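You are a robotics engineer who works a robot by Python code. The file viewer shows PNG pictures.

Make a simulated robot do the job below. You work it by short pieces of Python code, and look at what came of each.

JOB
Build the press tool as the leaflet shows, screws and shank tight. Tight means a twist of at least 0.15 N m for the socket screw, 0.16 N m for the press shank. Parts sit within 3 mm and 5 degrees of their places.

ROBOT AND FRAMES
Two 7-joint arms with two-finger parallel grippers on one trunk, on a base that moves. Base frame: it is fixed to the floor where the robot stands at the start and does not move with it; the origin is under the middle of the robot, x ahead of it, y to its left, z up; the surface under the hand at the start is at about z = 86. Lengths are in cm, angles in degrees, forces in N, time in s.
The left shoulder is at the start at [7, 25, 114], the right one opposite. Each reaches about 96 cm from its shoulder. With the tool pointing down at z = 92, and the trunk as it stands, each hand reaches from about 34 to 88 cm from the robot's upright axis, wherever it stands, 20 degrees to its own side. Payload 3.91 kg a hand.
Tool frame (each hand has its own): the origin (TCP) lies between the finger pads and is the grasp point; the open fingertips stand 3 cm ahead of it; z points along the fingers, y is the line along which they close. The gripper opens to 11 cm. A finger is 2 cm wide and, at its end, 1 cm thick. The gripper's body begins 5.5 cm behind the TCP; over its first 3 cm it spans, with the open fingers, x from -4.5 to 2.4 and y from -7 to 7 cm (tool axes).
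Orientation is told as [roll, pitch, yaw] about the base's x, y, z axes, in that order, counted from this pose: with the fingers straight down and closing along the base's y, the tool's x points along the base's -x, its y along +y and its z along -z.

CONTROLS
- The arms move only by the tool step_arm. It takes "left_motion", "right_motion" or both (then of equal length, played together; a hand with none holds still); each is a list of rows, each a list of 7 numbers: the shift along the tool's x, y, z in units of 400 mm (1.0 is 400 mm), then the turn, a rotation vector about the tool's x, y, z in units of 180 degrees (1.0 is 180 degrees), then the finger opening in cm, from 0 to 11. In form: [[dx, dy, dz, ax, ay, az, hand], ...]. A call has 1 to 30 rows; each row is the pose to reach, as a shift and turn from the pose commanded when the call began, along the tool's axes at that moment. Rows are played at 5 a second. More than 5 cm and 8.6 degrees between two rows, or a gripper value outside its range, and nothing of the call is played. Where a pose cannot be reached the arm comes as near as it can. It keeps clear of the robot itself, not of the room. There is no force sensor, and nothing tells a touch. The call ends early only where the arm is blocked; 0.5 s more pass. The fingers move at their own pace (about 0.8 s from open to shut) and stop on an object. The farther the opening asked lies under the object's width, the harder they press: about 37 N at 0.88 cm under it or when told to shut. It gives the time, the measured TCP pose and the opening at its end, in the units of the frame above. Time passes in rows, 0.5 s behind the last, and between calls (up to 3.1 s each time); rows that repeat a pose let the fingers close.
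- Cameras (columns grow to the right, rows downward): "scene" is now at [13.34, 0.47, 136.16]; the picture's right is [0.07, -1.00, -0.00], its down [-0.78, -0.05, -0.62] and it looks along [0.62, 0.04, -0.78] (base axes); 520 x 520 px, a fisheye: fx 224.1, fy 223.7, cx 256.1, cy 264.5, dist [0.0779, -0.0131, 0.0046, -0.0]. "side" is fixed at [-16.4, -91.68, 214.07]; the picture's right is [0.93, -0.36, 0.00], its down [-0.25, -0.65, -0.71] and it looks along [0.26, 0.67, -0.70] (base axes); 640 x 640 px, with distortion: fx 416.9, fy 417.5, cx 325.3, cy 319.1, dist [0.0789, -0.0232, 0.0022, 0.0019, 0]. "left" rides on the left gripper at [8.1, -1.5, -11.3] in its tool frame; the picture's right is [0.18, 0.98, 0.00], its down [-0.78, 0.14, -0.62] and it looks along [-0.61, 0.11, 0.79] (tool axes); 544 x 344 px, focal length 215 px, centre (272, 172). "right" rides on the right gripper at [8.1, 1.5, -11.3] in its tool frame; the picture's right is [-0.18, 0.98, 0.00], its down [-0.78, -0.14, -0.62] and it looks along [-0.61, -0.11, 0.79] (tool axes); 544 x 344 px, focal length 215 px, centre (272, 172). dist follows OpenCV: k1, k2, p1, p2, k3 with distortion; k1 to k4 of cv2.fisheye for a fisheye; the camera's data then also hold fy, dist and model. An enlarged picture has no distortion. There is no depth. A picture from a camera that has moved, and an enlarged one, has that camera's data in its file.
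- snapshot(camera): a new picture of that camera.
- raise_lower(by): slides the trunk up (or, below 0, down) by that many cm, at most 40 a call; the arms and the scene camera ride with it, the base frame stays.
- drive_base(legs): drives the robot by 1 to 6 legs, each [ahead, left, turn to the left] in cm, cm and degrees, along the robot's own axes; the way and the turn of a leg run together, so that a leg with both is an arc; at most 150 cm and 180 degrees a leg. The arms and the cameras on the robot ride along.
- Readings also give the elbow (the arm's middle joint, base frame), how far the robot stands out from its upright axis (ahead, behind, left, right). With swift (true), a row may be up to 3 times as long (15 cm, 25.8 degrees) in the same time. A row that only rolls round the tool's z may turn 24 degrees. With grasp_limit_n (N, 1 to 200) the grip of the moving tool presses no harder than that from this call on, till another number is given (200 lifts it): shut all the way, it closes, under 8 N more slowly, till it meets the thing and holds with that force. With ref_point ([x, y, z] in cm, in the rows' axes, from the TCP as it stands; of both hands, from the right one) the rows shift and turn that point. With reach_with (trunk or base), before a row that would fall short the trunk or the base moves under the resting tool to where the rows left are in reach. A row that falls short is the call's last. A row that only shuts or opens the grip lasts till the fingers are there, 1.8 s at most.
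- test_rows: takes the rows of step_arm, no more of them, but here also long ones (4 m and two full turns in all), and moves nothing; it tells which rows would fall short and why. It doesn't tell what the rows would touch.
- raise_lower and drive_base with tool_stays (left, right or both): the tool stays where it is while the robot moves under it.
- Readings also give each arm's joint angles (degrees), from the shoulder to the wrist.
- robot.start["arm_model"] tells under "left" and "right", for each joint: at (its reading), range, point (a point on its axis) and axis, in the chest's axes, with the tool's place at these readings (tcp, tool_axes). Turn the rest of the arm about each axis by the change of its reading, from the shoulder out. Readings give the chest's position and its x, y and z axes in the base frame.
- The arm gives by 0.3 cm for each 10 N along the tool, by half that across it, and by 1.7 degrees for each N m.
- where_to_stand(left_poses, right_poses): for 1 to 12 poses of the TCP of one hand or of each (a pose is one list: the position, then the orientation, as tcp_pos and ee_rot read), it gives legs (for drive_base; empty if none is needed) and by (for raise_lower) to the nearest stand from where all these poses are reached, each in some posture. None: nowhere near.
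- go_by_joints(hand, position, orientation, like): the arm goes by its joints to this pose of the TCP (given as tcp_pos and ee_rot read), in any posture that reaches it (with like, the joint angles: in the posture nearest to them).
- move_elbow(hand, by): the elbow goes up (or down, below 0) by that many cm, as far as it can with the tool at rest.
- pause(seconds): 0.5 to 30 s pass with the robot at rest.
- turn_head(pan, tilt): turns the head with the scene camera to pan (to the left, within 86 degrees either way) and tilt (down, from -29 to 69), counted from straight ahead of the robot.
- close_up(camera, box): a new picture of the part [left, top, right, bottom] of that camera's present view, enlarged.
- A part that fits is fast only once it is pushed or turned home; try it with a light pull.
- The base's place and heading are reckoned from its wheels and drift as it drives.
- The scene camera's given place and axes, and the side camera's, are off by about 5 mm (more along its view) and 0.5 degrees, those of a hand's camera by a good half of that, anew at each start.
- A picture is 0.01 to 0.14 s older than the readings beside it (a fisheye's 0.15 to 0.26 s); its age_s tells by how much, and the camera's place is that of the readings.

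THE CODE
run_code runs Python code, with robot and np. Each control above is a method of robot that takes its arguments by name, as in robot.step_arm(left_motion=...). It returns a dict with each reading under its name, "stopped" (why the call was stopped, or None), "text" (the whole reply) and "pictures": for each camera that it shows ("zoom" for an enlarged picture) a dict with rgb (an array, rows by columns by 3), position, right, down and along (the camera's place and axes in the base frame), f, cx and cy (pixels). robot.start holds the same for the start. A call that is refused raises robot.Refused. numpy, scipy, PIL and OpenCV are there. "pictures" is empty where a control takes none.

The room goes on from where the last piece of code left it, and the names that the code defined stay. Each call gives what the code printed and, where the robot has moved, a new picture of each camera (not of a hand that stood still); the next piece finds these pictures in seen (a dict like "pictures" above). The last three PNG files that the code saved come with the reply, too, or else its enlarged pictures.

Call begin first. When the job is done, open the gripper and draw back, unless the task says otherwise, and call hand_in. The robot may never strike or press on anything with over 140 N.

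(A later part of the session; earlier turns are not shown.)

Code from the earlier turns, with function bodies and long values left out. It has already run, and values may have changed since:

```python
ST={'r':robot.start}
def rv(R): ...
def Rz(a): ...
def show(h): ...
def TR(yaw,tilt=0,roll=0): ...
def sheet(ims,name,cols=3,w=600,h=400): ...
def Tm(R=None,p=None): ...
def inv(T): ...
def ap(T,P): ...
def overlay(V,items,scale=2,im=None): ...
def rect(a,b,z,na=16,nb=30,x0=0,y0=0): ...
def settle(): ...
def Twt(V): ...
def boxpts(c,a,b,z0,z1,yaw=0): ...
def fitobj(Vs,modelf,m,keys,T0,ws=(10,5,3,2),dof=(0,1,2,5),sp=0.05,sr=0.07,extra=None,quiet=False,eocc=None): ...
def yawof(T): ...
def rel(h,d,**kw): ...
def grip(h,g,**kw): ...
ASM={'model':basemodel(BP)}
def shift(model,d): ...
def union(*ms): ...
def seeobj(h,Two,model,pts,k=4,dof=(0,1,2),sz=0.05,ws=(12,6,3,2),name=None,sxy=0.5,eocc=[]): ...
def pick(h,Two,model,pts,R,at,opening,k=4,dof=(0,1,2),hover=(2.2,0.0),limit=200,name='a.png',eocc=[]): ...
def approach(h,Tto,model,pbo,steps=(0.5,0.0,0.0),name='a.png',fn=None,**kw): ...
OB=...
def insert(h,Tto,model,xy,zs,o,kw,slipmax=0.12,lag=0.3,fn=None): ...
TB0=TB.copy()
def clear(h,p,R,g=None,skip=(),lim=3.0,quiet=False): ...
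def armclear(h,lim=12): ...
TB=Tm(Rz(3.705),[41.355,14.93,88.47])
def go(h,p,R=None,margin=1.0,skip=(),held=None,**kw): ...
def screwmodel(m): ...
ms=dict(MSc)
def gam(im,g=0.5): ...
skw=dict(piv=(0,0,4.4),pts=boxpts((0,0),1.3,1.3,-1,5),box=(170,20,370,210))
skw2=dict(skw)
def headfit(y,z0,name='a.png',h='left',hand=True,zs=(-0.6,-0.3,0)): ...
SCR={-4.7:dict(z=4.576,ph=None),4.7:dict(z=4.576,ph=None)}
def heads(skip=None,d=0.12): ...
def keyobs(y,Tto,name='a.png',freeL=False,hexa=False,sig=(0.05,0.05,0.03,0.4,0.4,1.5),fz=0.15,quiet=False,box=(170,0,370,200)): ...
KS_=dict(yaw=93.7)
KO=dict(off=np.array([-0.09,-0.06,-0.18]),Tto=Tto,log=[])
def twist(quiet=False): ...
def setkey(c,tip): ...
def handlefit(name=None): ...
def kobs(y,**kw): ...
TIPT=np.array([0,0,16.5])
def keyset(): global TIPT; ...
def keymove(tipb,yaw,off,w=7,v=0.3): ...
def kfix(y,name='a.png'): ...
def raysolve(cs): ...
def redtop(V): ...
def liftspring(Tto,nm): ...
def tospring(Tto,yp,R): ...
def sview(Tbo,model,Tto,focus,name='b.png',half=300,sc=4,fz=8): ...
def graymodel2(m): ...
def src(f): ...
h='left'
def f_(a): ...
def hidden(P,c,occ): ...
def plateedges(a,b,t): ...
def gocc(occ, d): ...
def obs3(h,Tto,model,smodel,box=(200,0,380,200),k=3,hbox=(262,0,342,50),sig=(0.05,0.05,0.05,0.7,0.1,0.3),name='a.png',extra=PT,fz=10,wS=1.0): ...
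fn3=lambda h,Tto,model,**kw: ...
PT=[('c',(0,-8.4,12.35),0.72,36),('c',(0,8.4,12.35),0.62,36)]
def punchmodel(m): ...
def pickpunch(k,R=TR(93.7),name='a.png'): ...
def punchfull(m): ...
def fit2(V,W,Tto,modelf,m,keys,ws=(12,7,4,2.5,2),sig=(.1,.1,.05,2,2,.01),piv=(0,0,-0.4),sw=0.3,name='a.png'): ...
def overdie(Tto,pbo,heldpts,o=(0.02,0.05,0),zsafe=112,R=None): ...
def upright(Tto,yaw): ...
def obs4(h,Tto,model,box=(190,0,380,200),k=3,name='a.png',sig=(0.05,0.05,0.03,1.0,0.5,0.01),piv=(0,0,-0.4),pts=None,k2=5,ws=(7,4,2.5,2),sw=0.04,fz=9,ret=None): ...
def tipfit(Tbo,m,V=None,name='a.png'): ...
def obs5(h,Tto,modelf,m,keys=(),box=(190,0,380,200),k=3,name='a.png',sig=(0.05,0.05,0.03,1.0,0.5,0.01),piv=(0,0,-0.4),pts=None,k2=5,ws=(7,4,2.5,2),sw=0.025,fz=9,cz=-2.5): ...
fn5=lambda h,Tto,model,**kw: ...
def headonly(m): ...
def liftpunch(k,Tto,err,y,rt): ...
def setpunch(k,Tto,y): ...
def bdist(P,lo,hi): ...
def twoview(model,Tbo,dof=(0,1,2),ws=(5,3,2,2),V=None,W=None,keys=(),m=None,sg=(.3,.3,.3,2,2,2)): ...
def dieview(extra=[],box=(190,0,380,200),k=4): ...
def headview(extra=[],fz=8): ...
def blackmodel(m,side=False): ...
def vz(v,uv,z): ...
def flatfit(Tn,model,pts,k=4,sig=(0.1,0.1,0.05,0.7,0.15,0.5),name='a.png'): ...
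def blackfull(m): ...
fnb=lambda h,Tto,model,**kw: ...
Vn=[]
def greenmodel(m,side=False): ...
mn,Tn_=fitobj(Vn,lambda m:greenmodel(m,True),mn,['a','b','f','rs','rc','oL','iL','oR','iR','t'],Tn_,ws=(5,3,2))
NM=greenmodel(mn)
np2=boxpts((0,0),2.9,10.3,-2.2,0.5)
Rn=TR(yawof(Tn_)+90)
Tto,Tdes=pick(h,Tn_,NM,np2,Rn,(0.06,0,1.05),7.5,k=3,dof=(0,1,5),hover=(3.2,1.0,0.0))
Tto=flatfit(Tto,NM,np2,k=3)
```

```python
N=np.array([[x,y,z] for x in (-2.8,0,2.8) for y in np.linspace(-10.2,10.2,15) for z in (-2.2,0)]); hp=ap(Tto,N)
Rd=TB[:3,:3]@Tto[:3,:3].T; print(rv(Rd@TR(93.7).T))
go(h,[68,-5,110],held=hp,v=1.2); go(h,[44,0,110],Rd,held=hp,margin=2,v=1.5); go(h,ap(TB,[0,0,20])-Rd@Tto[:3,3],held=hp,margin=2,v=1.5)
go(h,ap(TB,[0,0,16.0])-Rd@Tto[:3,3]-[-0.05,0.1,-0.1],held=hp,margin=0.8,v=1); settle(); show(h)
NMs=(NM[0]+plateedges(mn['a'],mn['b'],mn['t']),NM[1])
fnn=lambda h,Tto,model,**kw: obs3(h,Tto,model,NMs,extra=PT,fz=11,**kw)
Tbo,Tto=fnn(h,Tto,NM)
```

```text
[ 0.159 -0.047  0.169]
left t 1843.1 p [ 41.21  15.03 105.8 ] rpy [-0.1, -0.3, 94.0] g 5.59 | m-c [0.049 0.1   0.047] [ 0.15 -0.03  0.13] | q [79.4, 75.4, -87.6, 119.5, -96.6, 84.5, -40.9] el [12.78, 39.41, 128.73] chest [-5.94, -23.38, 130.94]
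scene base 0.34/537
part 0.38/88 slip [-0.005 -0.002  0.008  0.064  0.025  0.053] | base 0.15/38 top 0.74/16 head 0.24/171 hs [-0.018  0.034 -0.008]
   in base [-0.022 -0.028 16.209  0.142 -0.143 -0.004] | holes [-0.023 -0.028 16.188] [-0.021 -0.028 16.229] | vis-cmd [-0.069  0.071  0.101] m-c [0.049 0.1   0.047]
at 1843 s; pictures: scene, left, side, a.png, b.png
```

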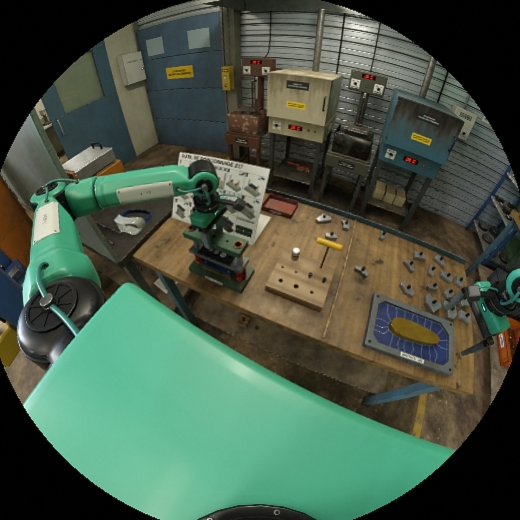

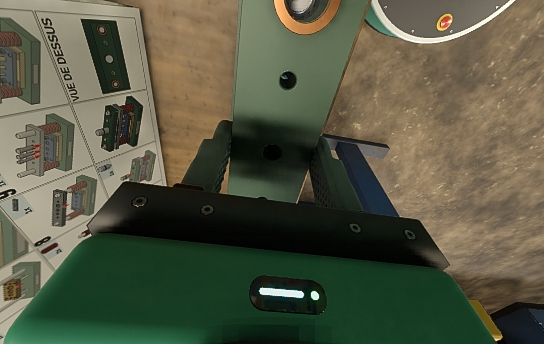

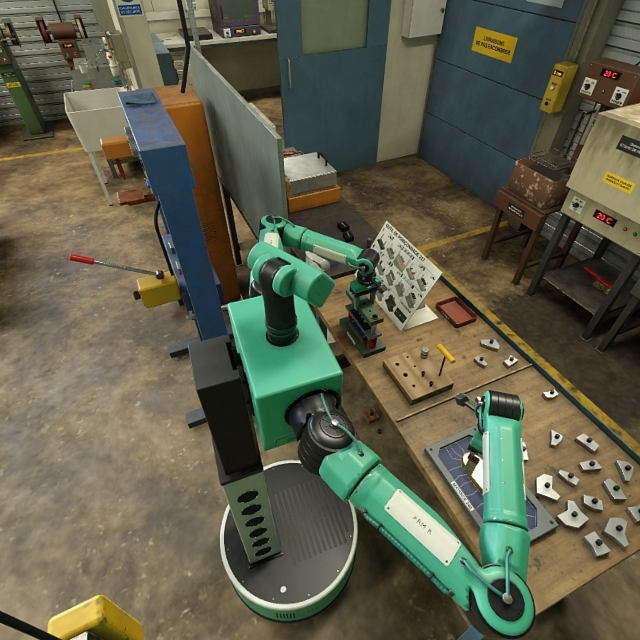

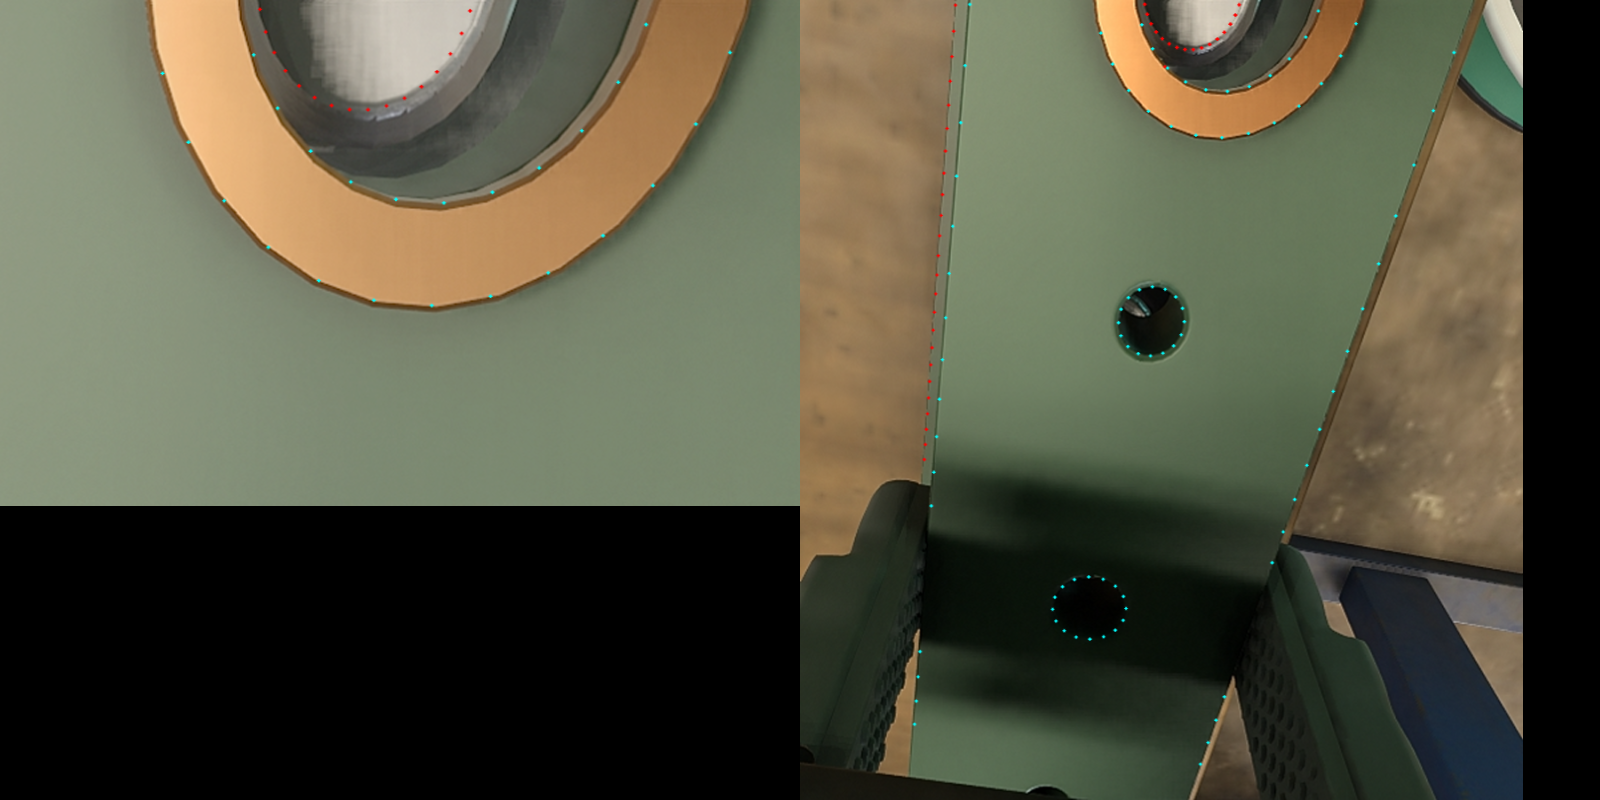

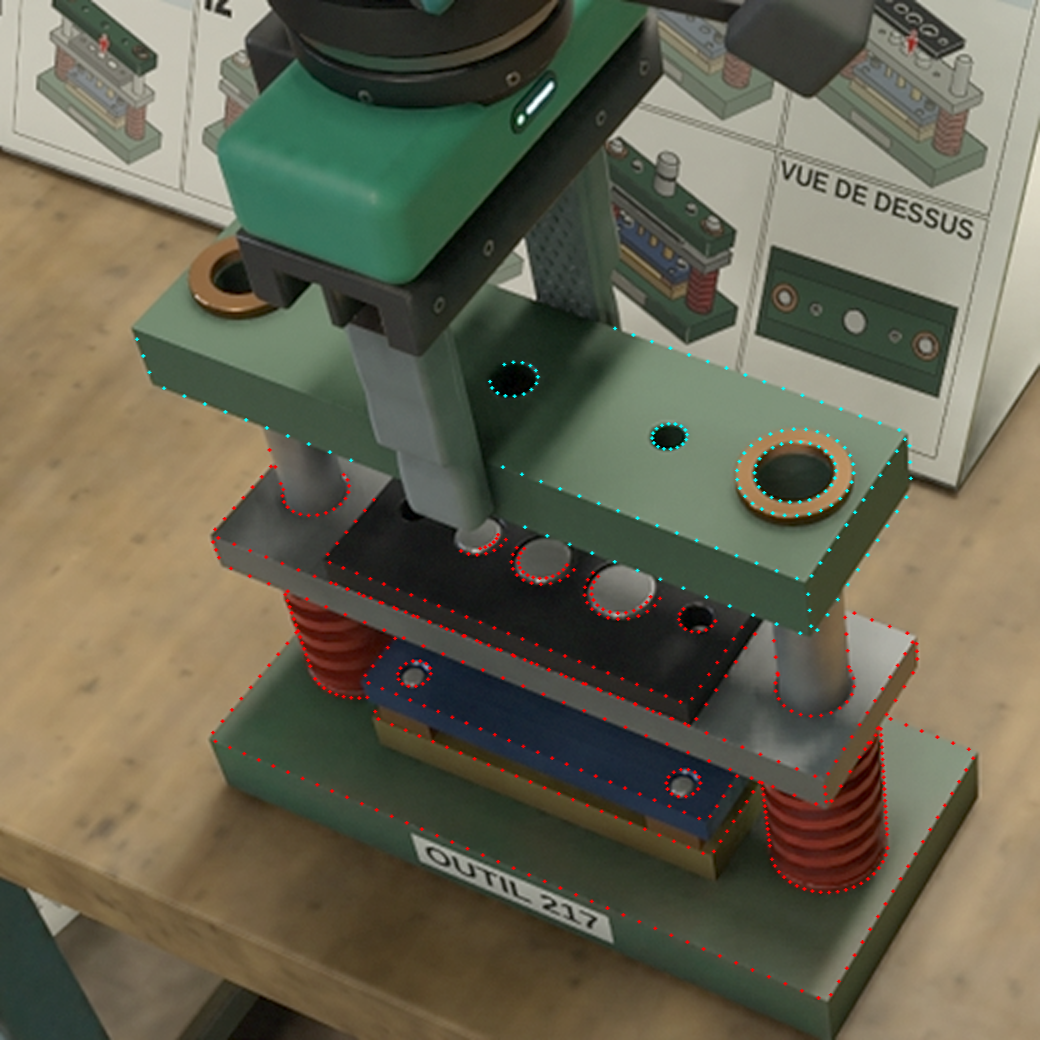

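```python
Tbo,Tto,o=approach(h,Tto,NM,[0.02,-0.01,14.85],steps=(0.2,0.0),fn=fnn); print(o)
e=max(np.linalg.norm((ap(Tbo,[0,y,-2.2])-[0,y,0])[:2]) for y in (-8.4,8.4)); print('err',e)
if e<0.16:
    Tbo,Tto,ok=insert(h,Tto,NM,(0.02,-0.01),[14.4,14.0,13.4],o,{},fn=fnn,lag=0.25); print(ok)
```

```text
scene base 0.35/538
part 0.35/88 slip [-0.001  0.     0.005  0.044  0.023  0.011] | base 0.15/37 top 0.74/16 head 0.26/171 hs [-0.015  0.035 -0.009]
   in base [-0.023 -0.027 16.209  0.179 -0.121  0.002] | holes [-0.023 -0.027 16.183] [-0.023 -0.027 16.235] | vis-cmd [-0.069  0.072  0.096] m-c [0.049 0.1   0.047]
scene base 0.32/477
part 0.36/88 slip [-0.001 -0.001  0.005  0.017  0.021  0.002] | base 0.20/39 top 0.81/16 head 0.27/166 hs [-0.038  0.073  0.   ]
   in base [ 0.082 -0.119 14.883  0.193  0.019  0.082] | holes [ 0.094 -0.119 14.855] [ 0.07  -0.119 14.911] | vis-cmd [ 0.003 -0.031 -0.075] m-c [0.038 0.001 0.046]
scene base 0.33/477
part 0.36/88 slip [ 0.    -0.     0.001  0.003  0.021 -0.004] | base 0.18/42 top 0.35/15 head 0.23/169 hs [-0.001  0.021  0.001]
   in base [ 0.041 -0.021 14.769  0.272 -0.036  0.09 ] | holes [ 0.054 -0.021 14.729] [ 0.028 -0.021 14.808] | vis-cmd [-0.001 -0.008 -0.1  ] m-c [ 0.013  0.03  -0.024]
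[-0.009  0.    -0.059]
err 0.05655761520639993
scene base 0.33/444
part 0.39/88 slip [ 0.001  0.001 -0.004 -0.015  0.021 -0.003] | base 0.27/42 top 0.52/14 head 0.26/169 hs [-0.025  0.08   0.015]
   in base [ 0.024  0.008 14.464  0.276  0.132  0.134] | holes [ 0.043  0.008 14.424] [ 0.004  0.007 14.505] | vis-cmd [-0.006  0.014  0.009] m-c [0.014 0.055 0.056]
scene base 0.30/432
part 0.43/88 slip [-0.    -0.003  0.005  0.003  0.014 -0.003] | base 0.28/37 top 0.87/16 head 0.27/165 hs [-0.027  0.082  0.014]
   in base [ 0.001 -0.067 13.999  0.303  0.006  0.091] | holes [ 0.014 -0.067 13.955] [-0.012 -0.067 14.044] | vis-cmd [-0.026 -0.059 -0.03 ] m-c [ 0.045 -0.054 -0.004]
scene base 0.30/433
part 0.40/88 slip [ 0.003 -0.     0.007  0.06   0.013 -0.024] | base 0.22/36 top 0.74/16 head 0.27/169 hs [-0.04   0.074  0.003]
   in base [ 0.015 -0.068 13.373  0.188  0.155 -0.03 ] | holes [ 0.011 -0.068 13.345] [ 0.02  -0.068 13.4  ] | vis-cmd [-0.012 -0.058 -0.062] m-c [0.065 0.023 0.008]
True
at 1850 s; pictures: scene, left, side, a.png, b.png
```

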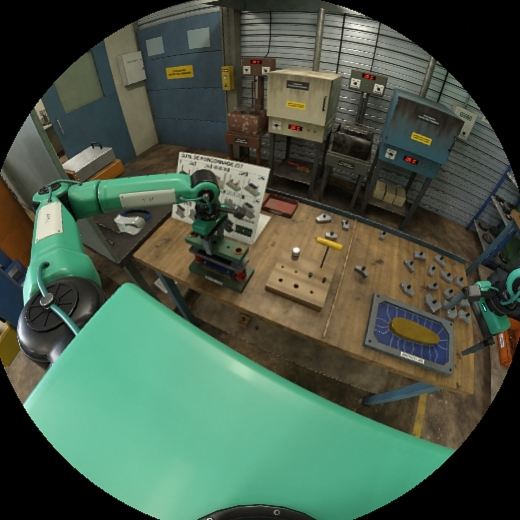

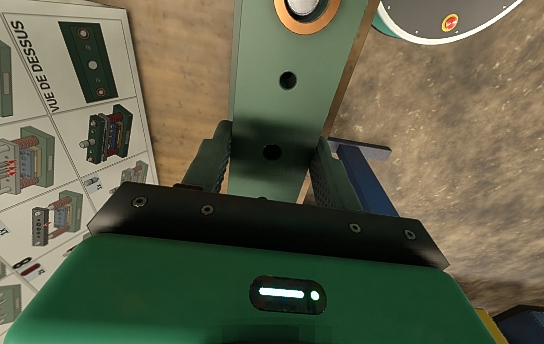

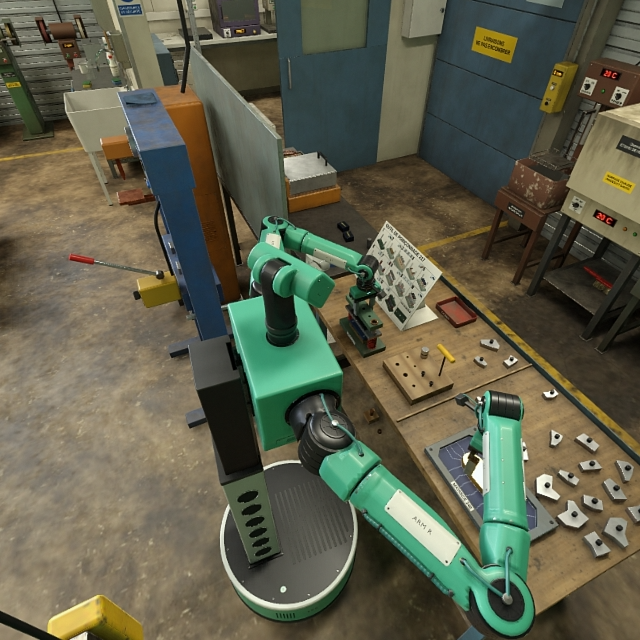

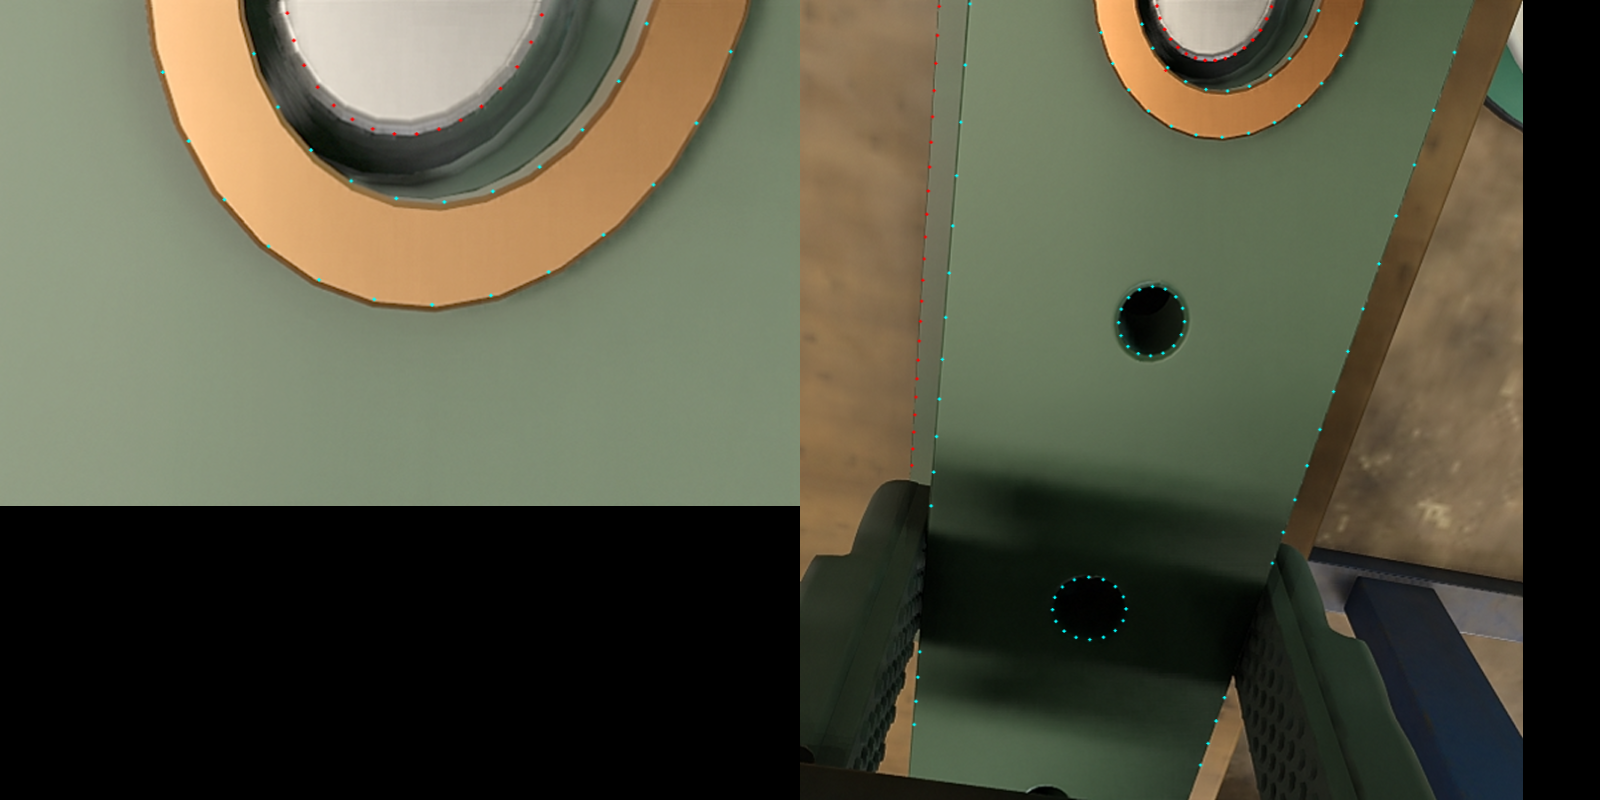

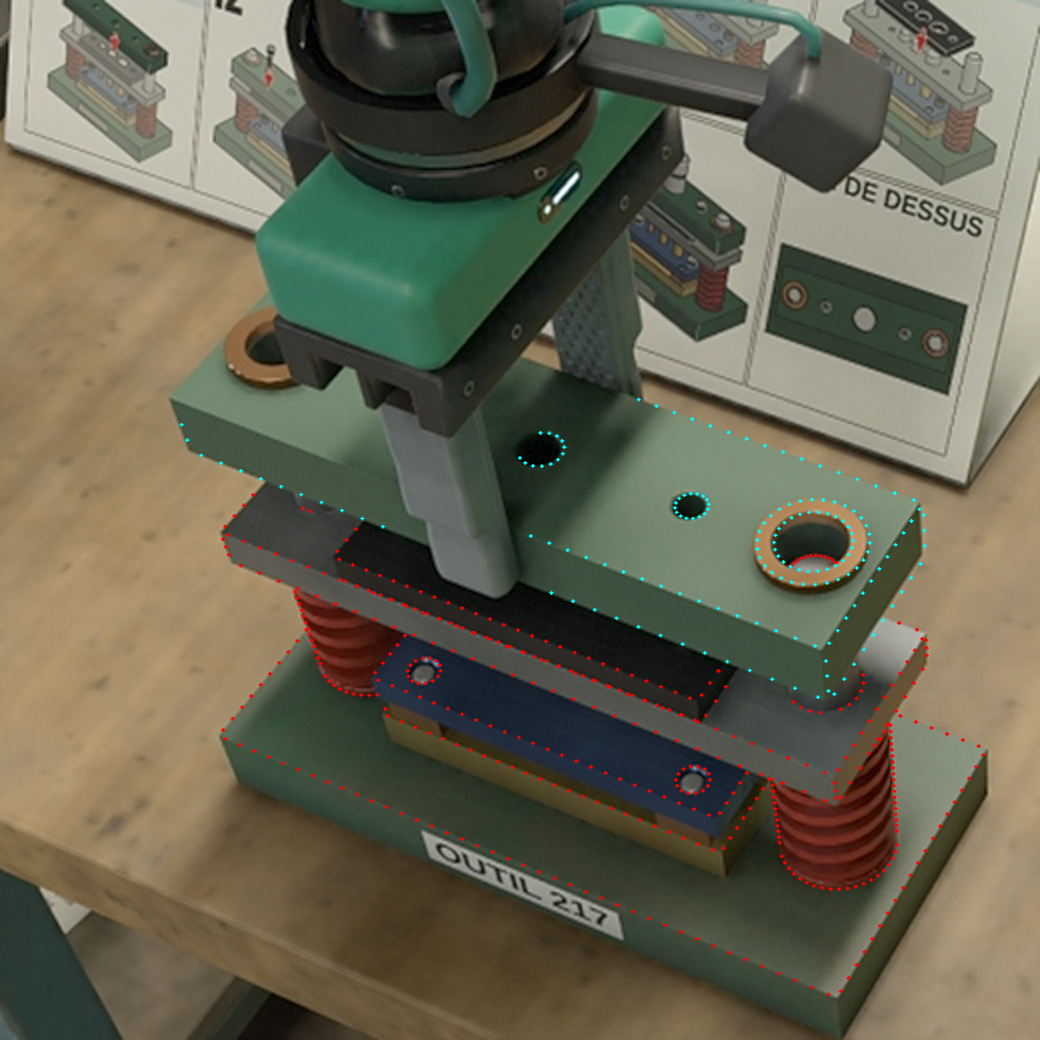

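```python
Tbo,Tto,ok=insert(h,Tto,NM,(0.02,-0.01),[12.7,12.0,11.4,11.05,10.8],o,{},fn=fnn,lag=0.25); print(ok)
```

```text
scene base 0.33/426
part 0.40/88 slip [ 0.    -0.002 -0.002 -0.014  0.012 -0.004] | base 0.20/40 top 0.36/14 head 0.20/169 hs [-0.005  0.001 -0.007]
   in base [-0.002  0.003 12.83  -0.081  0.074 -0.038] | holes [-0.008  0.003 12.842] [ 0.004  0.003 12.818] | vis-cmd [-0.034  0.018  0.073] m-c [-0.052  0.043  0.163]
scene base 0.32/423
part 0.47/87 slip [ 0.002  0.002 -0.013 -0.131  0.01  -0.025] | base 0.33/39 top 0.81/14 head 0.26/168 hs [-0.016  0.067  0.015]
   in base [ 0.023 -0.043 11.956  0.061  0.14  -0.014] | holes [ 0.021 -0.043 11.947] [ 0.025 -0.043 11.965] | vis-cmd [-0.006 -0.036 -0.024] m-c [-0.122 -0.029  0.107]
scene base 0.36/400
part 0.40/88 slip [-0.004 -0.001 -0.002 -0.009  0.016  0.051] | base 0.22/38 top 0.49/14 head 0.21/158 hs [-0.002  0.012  0.005]
   in base [-0.015 -0.001 11.39  -0.041 -0.019 -0.064] | holes [-0.024 -0.001 11.396] [-0.006 -0.001 11.384] | vis-cmd [-0.044  0.01  -0.017] m-c [-0.12  -0.036  0.029]
scene base 0.37/389
part 0.36/88 slip [ 0.004  0.002 -0.004  0.008  0.009 -0.04 ] | base 0.27/38 top 1.08/13 head 0.26/157 hs [-0.028  0.081  0.013]
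   in base [ 0.014 -0.062 11.183 -0.01   0.1   -0.059] | holes [ 0.005 -0.062 11.185] [ 0.022 -0.062 11.181] | vis-cmd [-0.017 -0.053  0.124] m-c [-0.004 -0.108  0.343]
scene base 0.37/382
part 0.42/86 slip [ 0.003  0.    -0.001 -0.02   0.01  -0.024] | base 0.28/39 top 0.72/13 head 0.36/138 hs [-0.037  0.083  0.014]
   in base [ 0.031 -0.055 10.917 -0.175  0.27   0.035] | holes [ 0.036 -0.055 10.943] [ 0.026 -0.055 10.891] | vis-cmd [ 0.003 -0.04   0.173] m-c [0.01  0.015 0.257]
True
at 1858 s; pictures: scene, left, side, a.png, b.png
```

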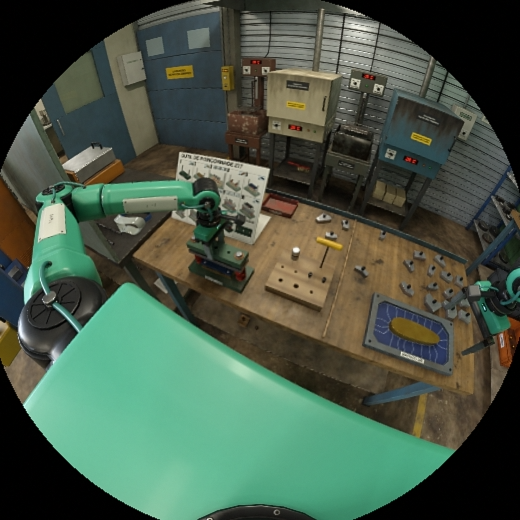

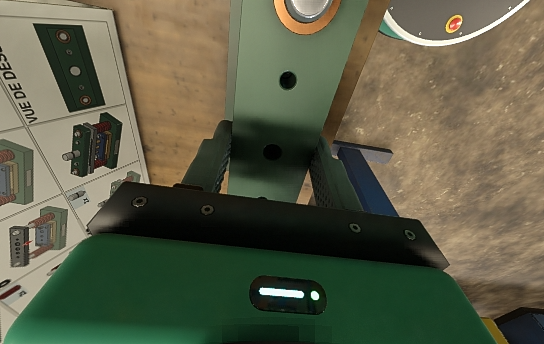

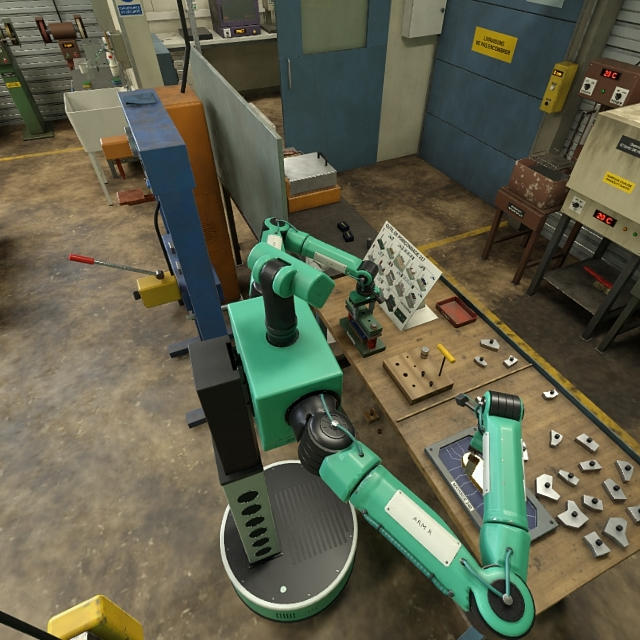

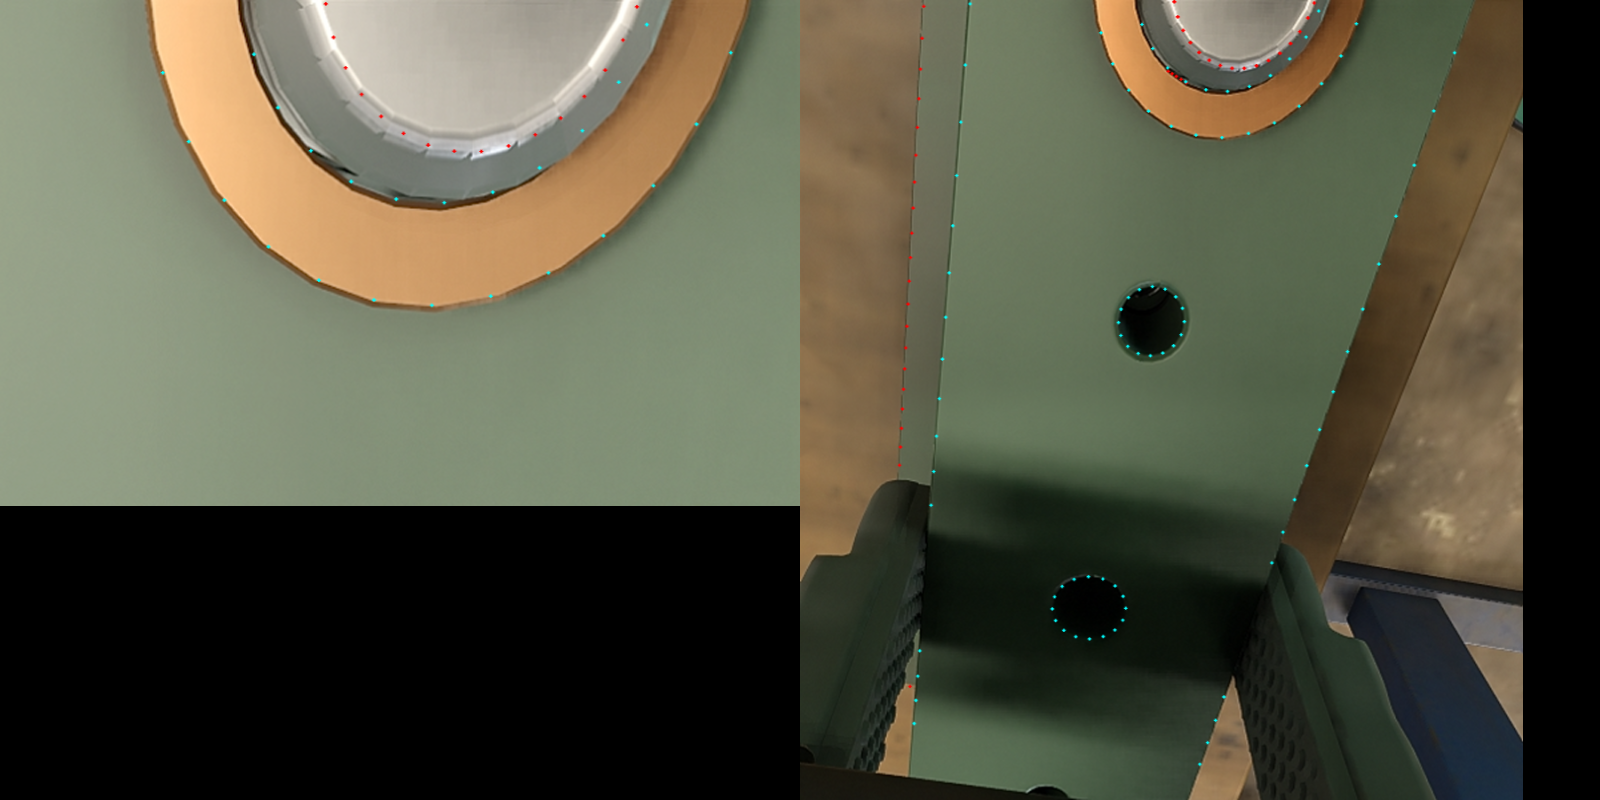

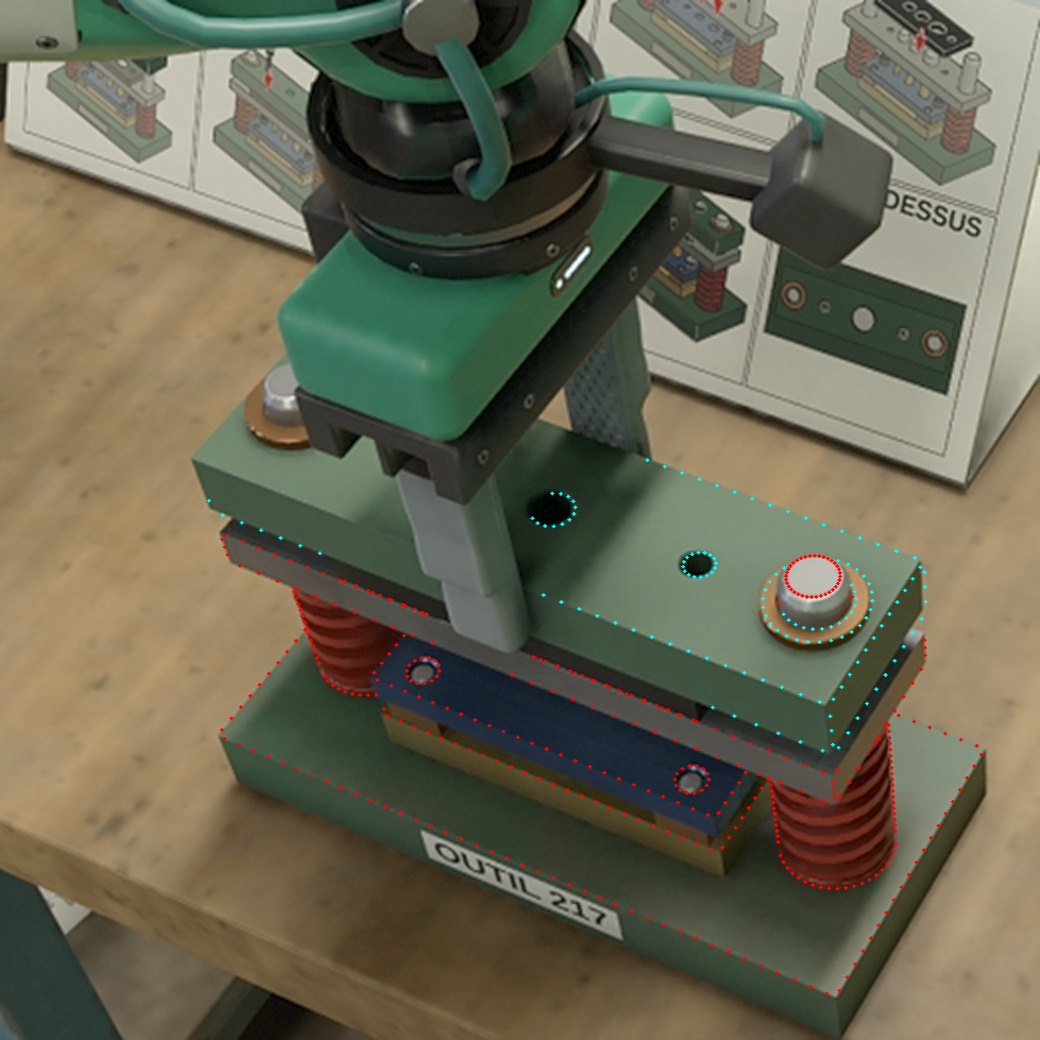

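```python
rel(h,[0,0,0.1],v=0.15); print(grip(h,5.95)); print(grip(h,8)); rel(h,[0,0,4],v=1); go(h,ap(TB,[0,-2.5,21]),TR(93.7)); settle()
NO=[('b',(-2.9,-10.3,8.8),(2.9,10.3,11.1)),('y',(0,8.4),1.55,11,11.5),('y',(0,-8.4),1.55,11,11.5)]
ASM['model']=(ASM['m10'][0],ASM['m10'][1])
V1=dieview(NO); go(h,ap(TB,[0,-4,23])); go(h,[47,-2,111]); settle(); W=headview(NO)
Tn2,md,oc=twoview(NMs,Tm(p=[0.02,-0.02,10.97]),dof=(0,1,2,5),V=[V1],W=W)
i1=overlay(dict(V1,rgb=gam(V1['rgb'],0.7)),[(V1['Tcb']@Tn2,md[0],oc),(V1['Tcb'],ASM['model'][0],ASM['model'][1]+NO)],1.2)
i2=overlay(dict(W,rgb=gam(W['rgb'],0.7)),[(W['Tsb']@Tn2,md[0],oc)],2)
sheet([i1,i2],'a.png',2,950,950)
```

```text
5.99
7.98
base 0.33/82
scene base 0.34/445
med 0.38 [214] 280 in base [-0.016  0.022 10.973  0.     0.     0.036] {}
at 1869 s; pictures: scene, left, side, a.png
```

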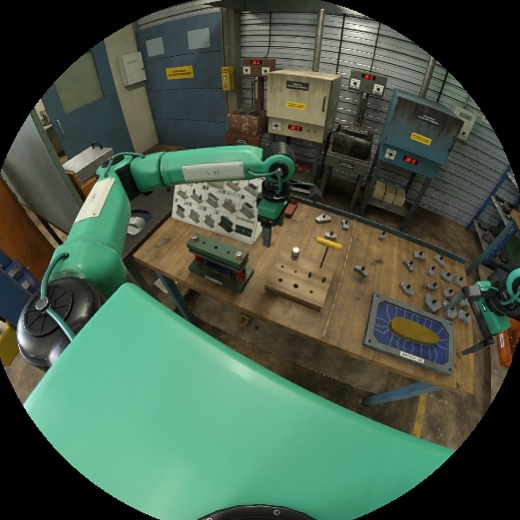

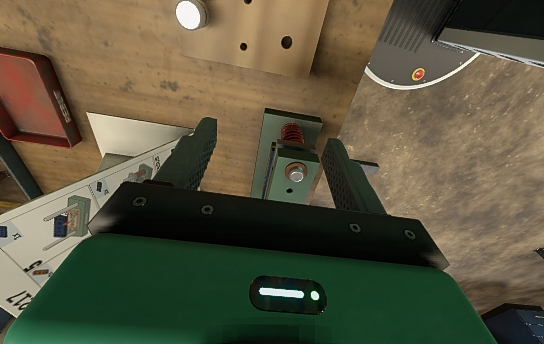

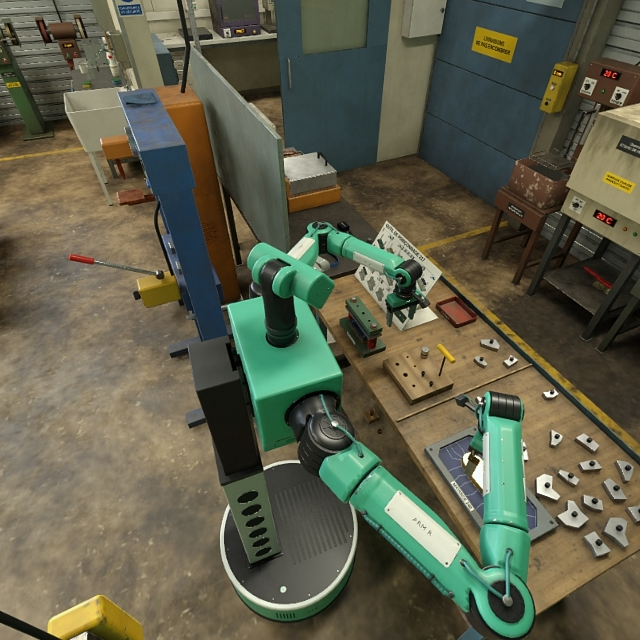

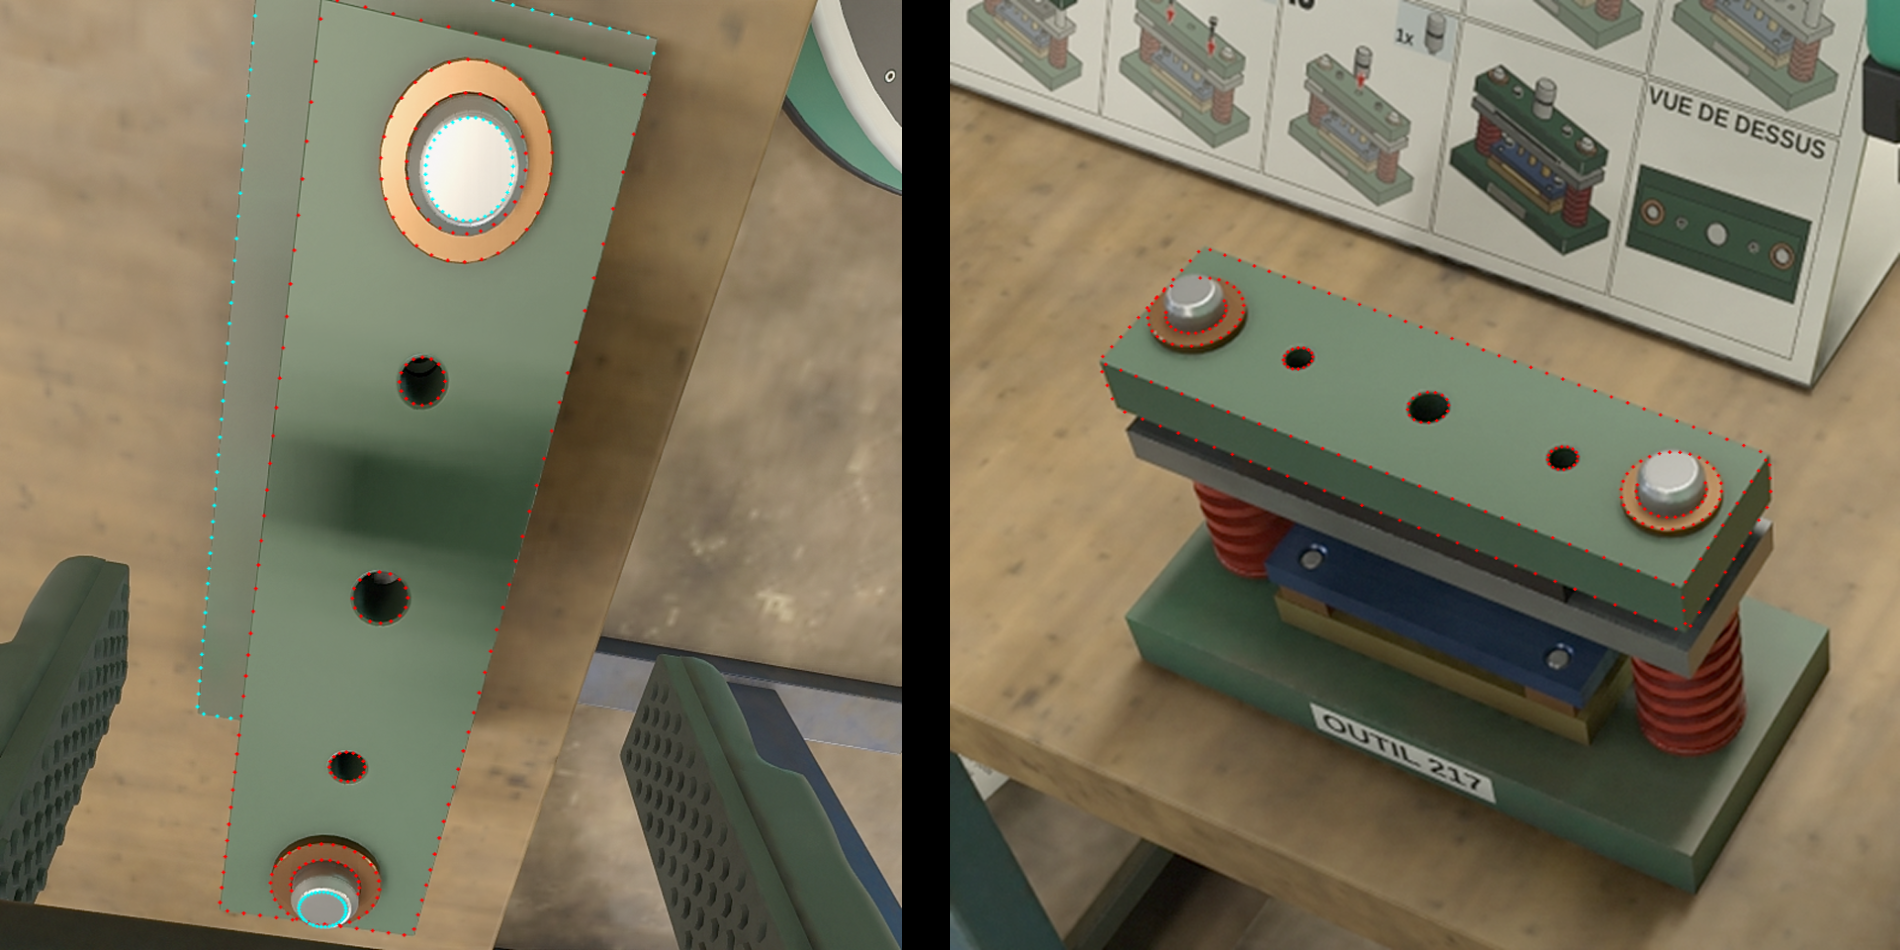

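```python
ZN=10.98
ASM['m11']=union(ASM['m10'],shift((NMs[0],[NMs[1][0][:3]]),[-0.01,0.015,ZN]),([],[('y',(0,8.4),1.45,ZN,ZN+.4),('y',(0,-8.4),1.45,ZN,ZN+.4)])); ASM['model']=ASM['m11']
OB['upper']=lambda P: bdist(ap(inv(TB0),P),(-2.9,-10.3,0),(2.9,10.3,11.4))
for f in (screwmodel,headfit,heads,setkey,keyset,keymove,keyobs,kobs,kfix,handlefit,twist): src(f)
print(ms,skw,skw2,SCR,KO,TIPT,KS_)
```

```text
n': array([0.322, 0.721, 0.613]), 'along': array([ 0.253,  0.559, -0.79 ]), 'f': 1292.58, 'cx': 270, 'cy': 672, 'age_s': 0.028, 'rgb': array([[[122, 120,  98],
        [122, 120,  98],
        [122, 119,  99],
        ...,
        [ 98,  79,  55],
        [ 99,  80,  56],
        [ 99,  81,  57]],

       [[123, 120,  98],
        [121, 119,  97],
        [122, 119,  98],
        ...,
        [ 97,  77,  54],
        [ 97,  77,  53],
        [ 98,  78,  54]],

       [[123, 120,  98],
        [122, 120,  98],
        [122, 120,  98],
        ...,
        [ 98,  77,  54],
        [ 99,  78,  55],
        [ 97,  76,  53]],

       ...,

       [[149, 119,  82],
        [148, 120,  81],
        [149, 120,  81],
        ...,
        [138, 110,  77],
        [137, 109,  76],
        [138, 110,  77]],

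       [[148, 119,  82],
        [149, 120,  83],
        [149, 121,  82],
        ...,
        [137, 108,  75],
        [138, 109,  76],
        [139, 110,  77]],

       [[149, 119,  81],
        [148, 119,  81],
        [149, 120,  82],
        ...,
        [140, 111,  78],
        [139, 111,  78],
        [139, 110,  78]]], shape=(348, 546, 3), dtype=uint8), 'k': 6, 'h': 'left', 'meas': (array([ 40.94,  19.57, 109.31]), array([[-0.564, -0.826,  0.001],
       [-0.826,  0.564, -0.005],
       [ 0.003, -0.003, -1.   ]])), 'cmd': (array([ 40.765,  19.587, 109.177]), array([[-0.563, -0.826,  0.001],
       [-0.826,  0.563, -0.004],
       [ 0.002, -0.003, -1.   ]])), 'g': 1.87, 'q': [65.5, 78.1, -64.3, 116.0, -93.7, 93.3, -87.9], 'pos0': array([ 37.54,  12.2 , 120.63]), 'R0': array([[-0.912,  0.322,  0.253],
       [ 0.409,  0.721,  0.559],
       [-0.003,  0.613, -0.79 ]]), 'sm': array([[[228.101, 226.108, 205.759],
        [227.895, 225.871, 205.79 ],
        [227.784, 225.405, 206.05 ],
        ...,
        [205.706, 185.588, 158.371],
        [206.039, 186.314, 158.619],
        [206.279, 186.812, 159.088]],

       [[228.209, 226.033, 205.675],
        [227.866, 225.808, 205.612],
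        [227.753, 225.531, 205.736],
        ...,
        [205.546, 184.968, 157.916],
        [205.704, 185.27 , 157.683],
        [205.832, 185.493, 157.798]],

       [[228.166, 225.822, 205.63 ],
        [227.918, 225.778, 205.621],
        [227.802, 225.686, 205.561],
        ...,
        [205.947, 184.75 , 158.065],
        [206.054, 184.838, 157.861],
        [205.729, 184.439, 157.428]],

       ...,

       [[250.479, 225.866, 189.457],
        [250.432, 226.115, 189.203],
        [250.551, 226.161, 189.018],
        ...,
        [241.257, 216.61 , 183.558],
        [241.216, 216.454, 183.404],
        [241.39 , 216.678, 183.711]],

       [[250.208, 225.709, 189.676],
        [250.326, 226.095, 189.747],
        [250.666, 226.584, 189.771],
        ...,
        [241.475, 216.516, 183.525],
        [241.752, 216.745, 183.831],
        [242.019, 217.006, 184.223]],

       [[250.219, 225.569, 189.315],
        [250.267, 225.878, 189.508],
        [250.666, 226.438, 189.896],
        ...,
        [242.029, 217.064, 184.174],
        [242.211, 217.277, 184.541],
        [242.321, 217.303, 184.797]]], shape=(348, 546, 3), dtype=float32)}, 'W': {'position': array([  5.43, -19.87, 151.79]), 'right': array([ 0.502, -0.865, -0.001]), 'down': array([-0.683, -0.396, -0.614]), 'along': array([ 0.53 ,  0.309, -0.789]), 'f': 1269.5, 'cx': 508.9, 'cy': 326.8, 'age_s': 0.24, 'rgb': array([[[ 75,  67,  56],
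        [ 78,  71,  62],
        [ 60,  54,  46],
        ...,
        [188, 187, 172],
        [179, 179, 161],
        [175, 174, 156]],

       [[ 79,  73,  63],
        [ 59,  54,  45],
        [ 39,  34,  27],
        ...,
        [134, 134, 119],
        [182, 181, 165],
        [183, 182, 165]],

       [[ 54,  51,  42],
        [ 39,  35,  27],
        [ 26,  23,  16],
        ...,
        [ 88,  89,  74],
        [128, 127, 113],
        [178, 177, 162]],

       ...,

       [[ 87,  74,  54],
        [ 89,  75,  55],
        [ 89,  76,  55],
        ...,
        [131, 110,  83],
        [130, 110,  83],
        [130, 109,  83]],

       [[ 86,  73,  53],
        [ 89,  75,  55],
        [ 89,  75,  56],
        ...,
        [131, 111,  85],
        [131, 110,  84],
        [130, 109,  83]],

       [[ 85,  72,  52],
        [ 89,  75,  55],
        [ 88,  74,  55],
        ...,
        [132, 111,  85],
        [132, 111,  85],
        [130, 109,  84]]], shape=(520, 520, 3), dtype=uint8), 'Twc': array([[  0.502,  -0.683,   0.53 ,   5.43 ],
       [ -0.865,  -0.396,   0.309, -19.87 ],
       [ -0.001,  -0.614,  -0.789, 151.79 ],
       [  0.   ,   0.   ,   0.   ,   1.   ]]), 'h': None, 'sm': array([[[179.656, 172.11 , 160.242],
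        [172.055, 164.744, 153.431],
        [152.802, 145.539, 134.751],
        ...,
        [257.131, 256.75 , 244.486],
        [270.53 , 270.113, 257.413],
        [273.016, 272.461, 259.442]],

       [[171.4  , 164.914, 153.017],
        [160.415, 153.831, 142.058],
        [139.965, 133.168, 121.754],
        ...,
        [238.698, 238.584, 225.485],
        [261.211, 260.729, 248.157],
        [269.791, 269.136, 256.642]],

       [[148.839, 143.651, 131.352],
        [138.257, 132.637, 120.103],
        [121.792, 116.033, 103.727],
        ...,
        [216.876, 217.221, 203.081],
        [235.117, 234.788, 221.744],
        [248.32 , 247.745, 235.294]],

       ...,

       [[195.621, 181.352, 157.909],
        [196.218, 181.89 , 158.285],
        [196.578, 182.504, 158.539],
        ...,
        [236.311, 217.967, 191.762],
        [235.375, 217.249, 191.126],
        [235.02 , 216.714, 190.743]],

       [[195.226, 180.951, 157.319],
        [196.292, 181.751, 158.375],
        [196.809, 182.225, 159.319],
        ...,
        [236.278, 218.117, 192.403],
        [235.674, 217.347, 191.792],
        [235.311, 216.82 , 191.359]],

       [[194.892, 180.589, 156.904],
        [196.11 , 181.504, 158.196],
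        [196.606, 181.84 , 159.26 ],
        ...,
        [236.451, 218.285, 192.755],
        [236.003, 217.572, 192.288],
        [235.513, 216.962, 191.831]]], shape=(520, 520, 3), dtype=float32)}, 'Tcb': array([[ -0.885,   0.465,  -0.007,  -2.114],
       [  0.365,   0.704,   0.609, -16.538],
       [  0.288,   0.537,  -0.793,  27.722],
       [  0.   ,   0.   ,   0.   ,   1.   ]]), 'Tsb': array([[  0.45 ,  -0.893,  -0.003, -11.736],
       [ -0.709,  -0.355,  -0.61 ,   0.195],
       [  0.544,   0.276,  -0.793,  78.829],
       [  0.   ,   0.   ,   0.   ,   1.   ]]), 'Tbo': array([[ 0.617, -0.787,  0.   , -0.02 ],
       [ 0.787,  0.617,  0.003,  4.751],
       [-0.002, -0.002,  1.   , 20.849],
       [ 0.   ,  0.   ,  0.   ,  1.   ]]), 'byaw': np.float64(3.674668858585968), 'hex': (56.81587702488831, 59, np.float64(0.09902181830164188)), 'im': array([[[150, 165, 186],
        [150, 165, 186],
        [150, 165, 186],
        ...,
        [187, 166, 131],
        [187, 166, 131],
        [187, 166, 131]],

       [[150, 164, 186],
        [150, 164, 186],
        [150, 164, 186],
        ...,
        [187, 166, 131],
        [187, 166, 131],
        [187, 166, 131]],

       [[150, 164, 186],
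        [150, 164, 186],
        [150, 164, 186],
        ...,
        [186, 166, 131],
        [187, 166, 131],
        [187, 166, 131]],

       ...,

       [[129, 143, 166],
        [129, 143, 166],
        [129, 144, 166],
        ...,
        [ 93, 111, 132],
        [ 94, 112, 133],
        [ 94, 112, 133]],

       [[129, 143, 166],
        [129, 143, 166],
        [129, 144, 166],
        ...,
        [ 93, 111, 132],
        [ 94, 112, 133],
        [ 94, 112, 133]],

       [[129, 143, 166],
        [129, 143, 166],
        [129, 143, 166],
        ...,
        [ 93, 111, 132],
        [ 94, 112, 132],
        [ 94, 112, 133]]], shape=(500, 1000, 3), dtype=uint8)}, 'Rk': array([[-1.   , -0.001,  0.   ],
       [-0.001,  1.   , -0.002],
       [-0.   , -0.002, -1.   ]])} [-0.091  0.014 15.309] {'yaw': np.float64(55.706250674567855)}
at 1869 s; pictures: none, as the robot has not moved
```

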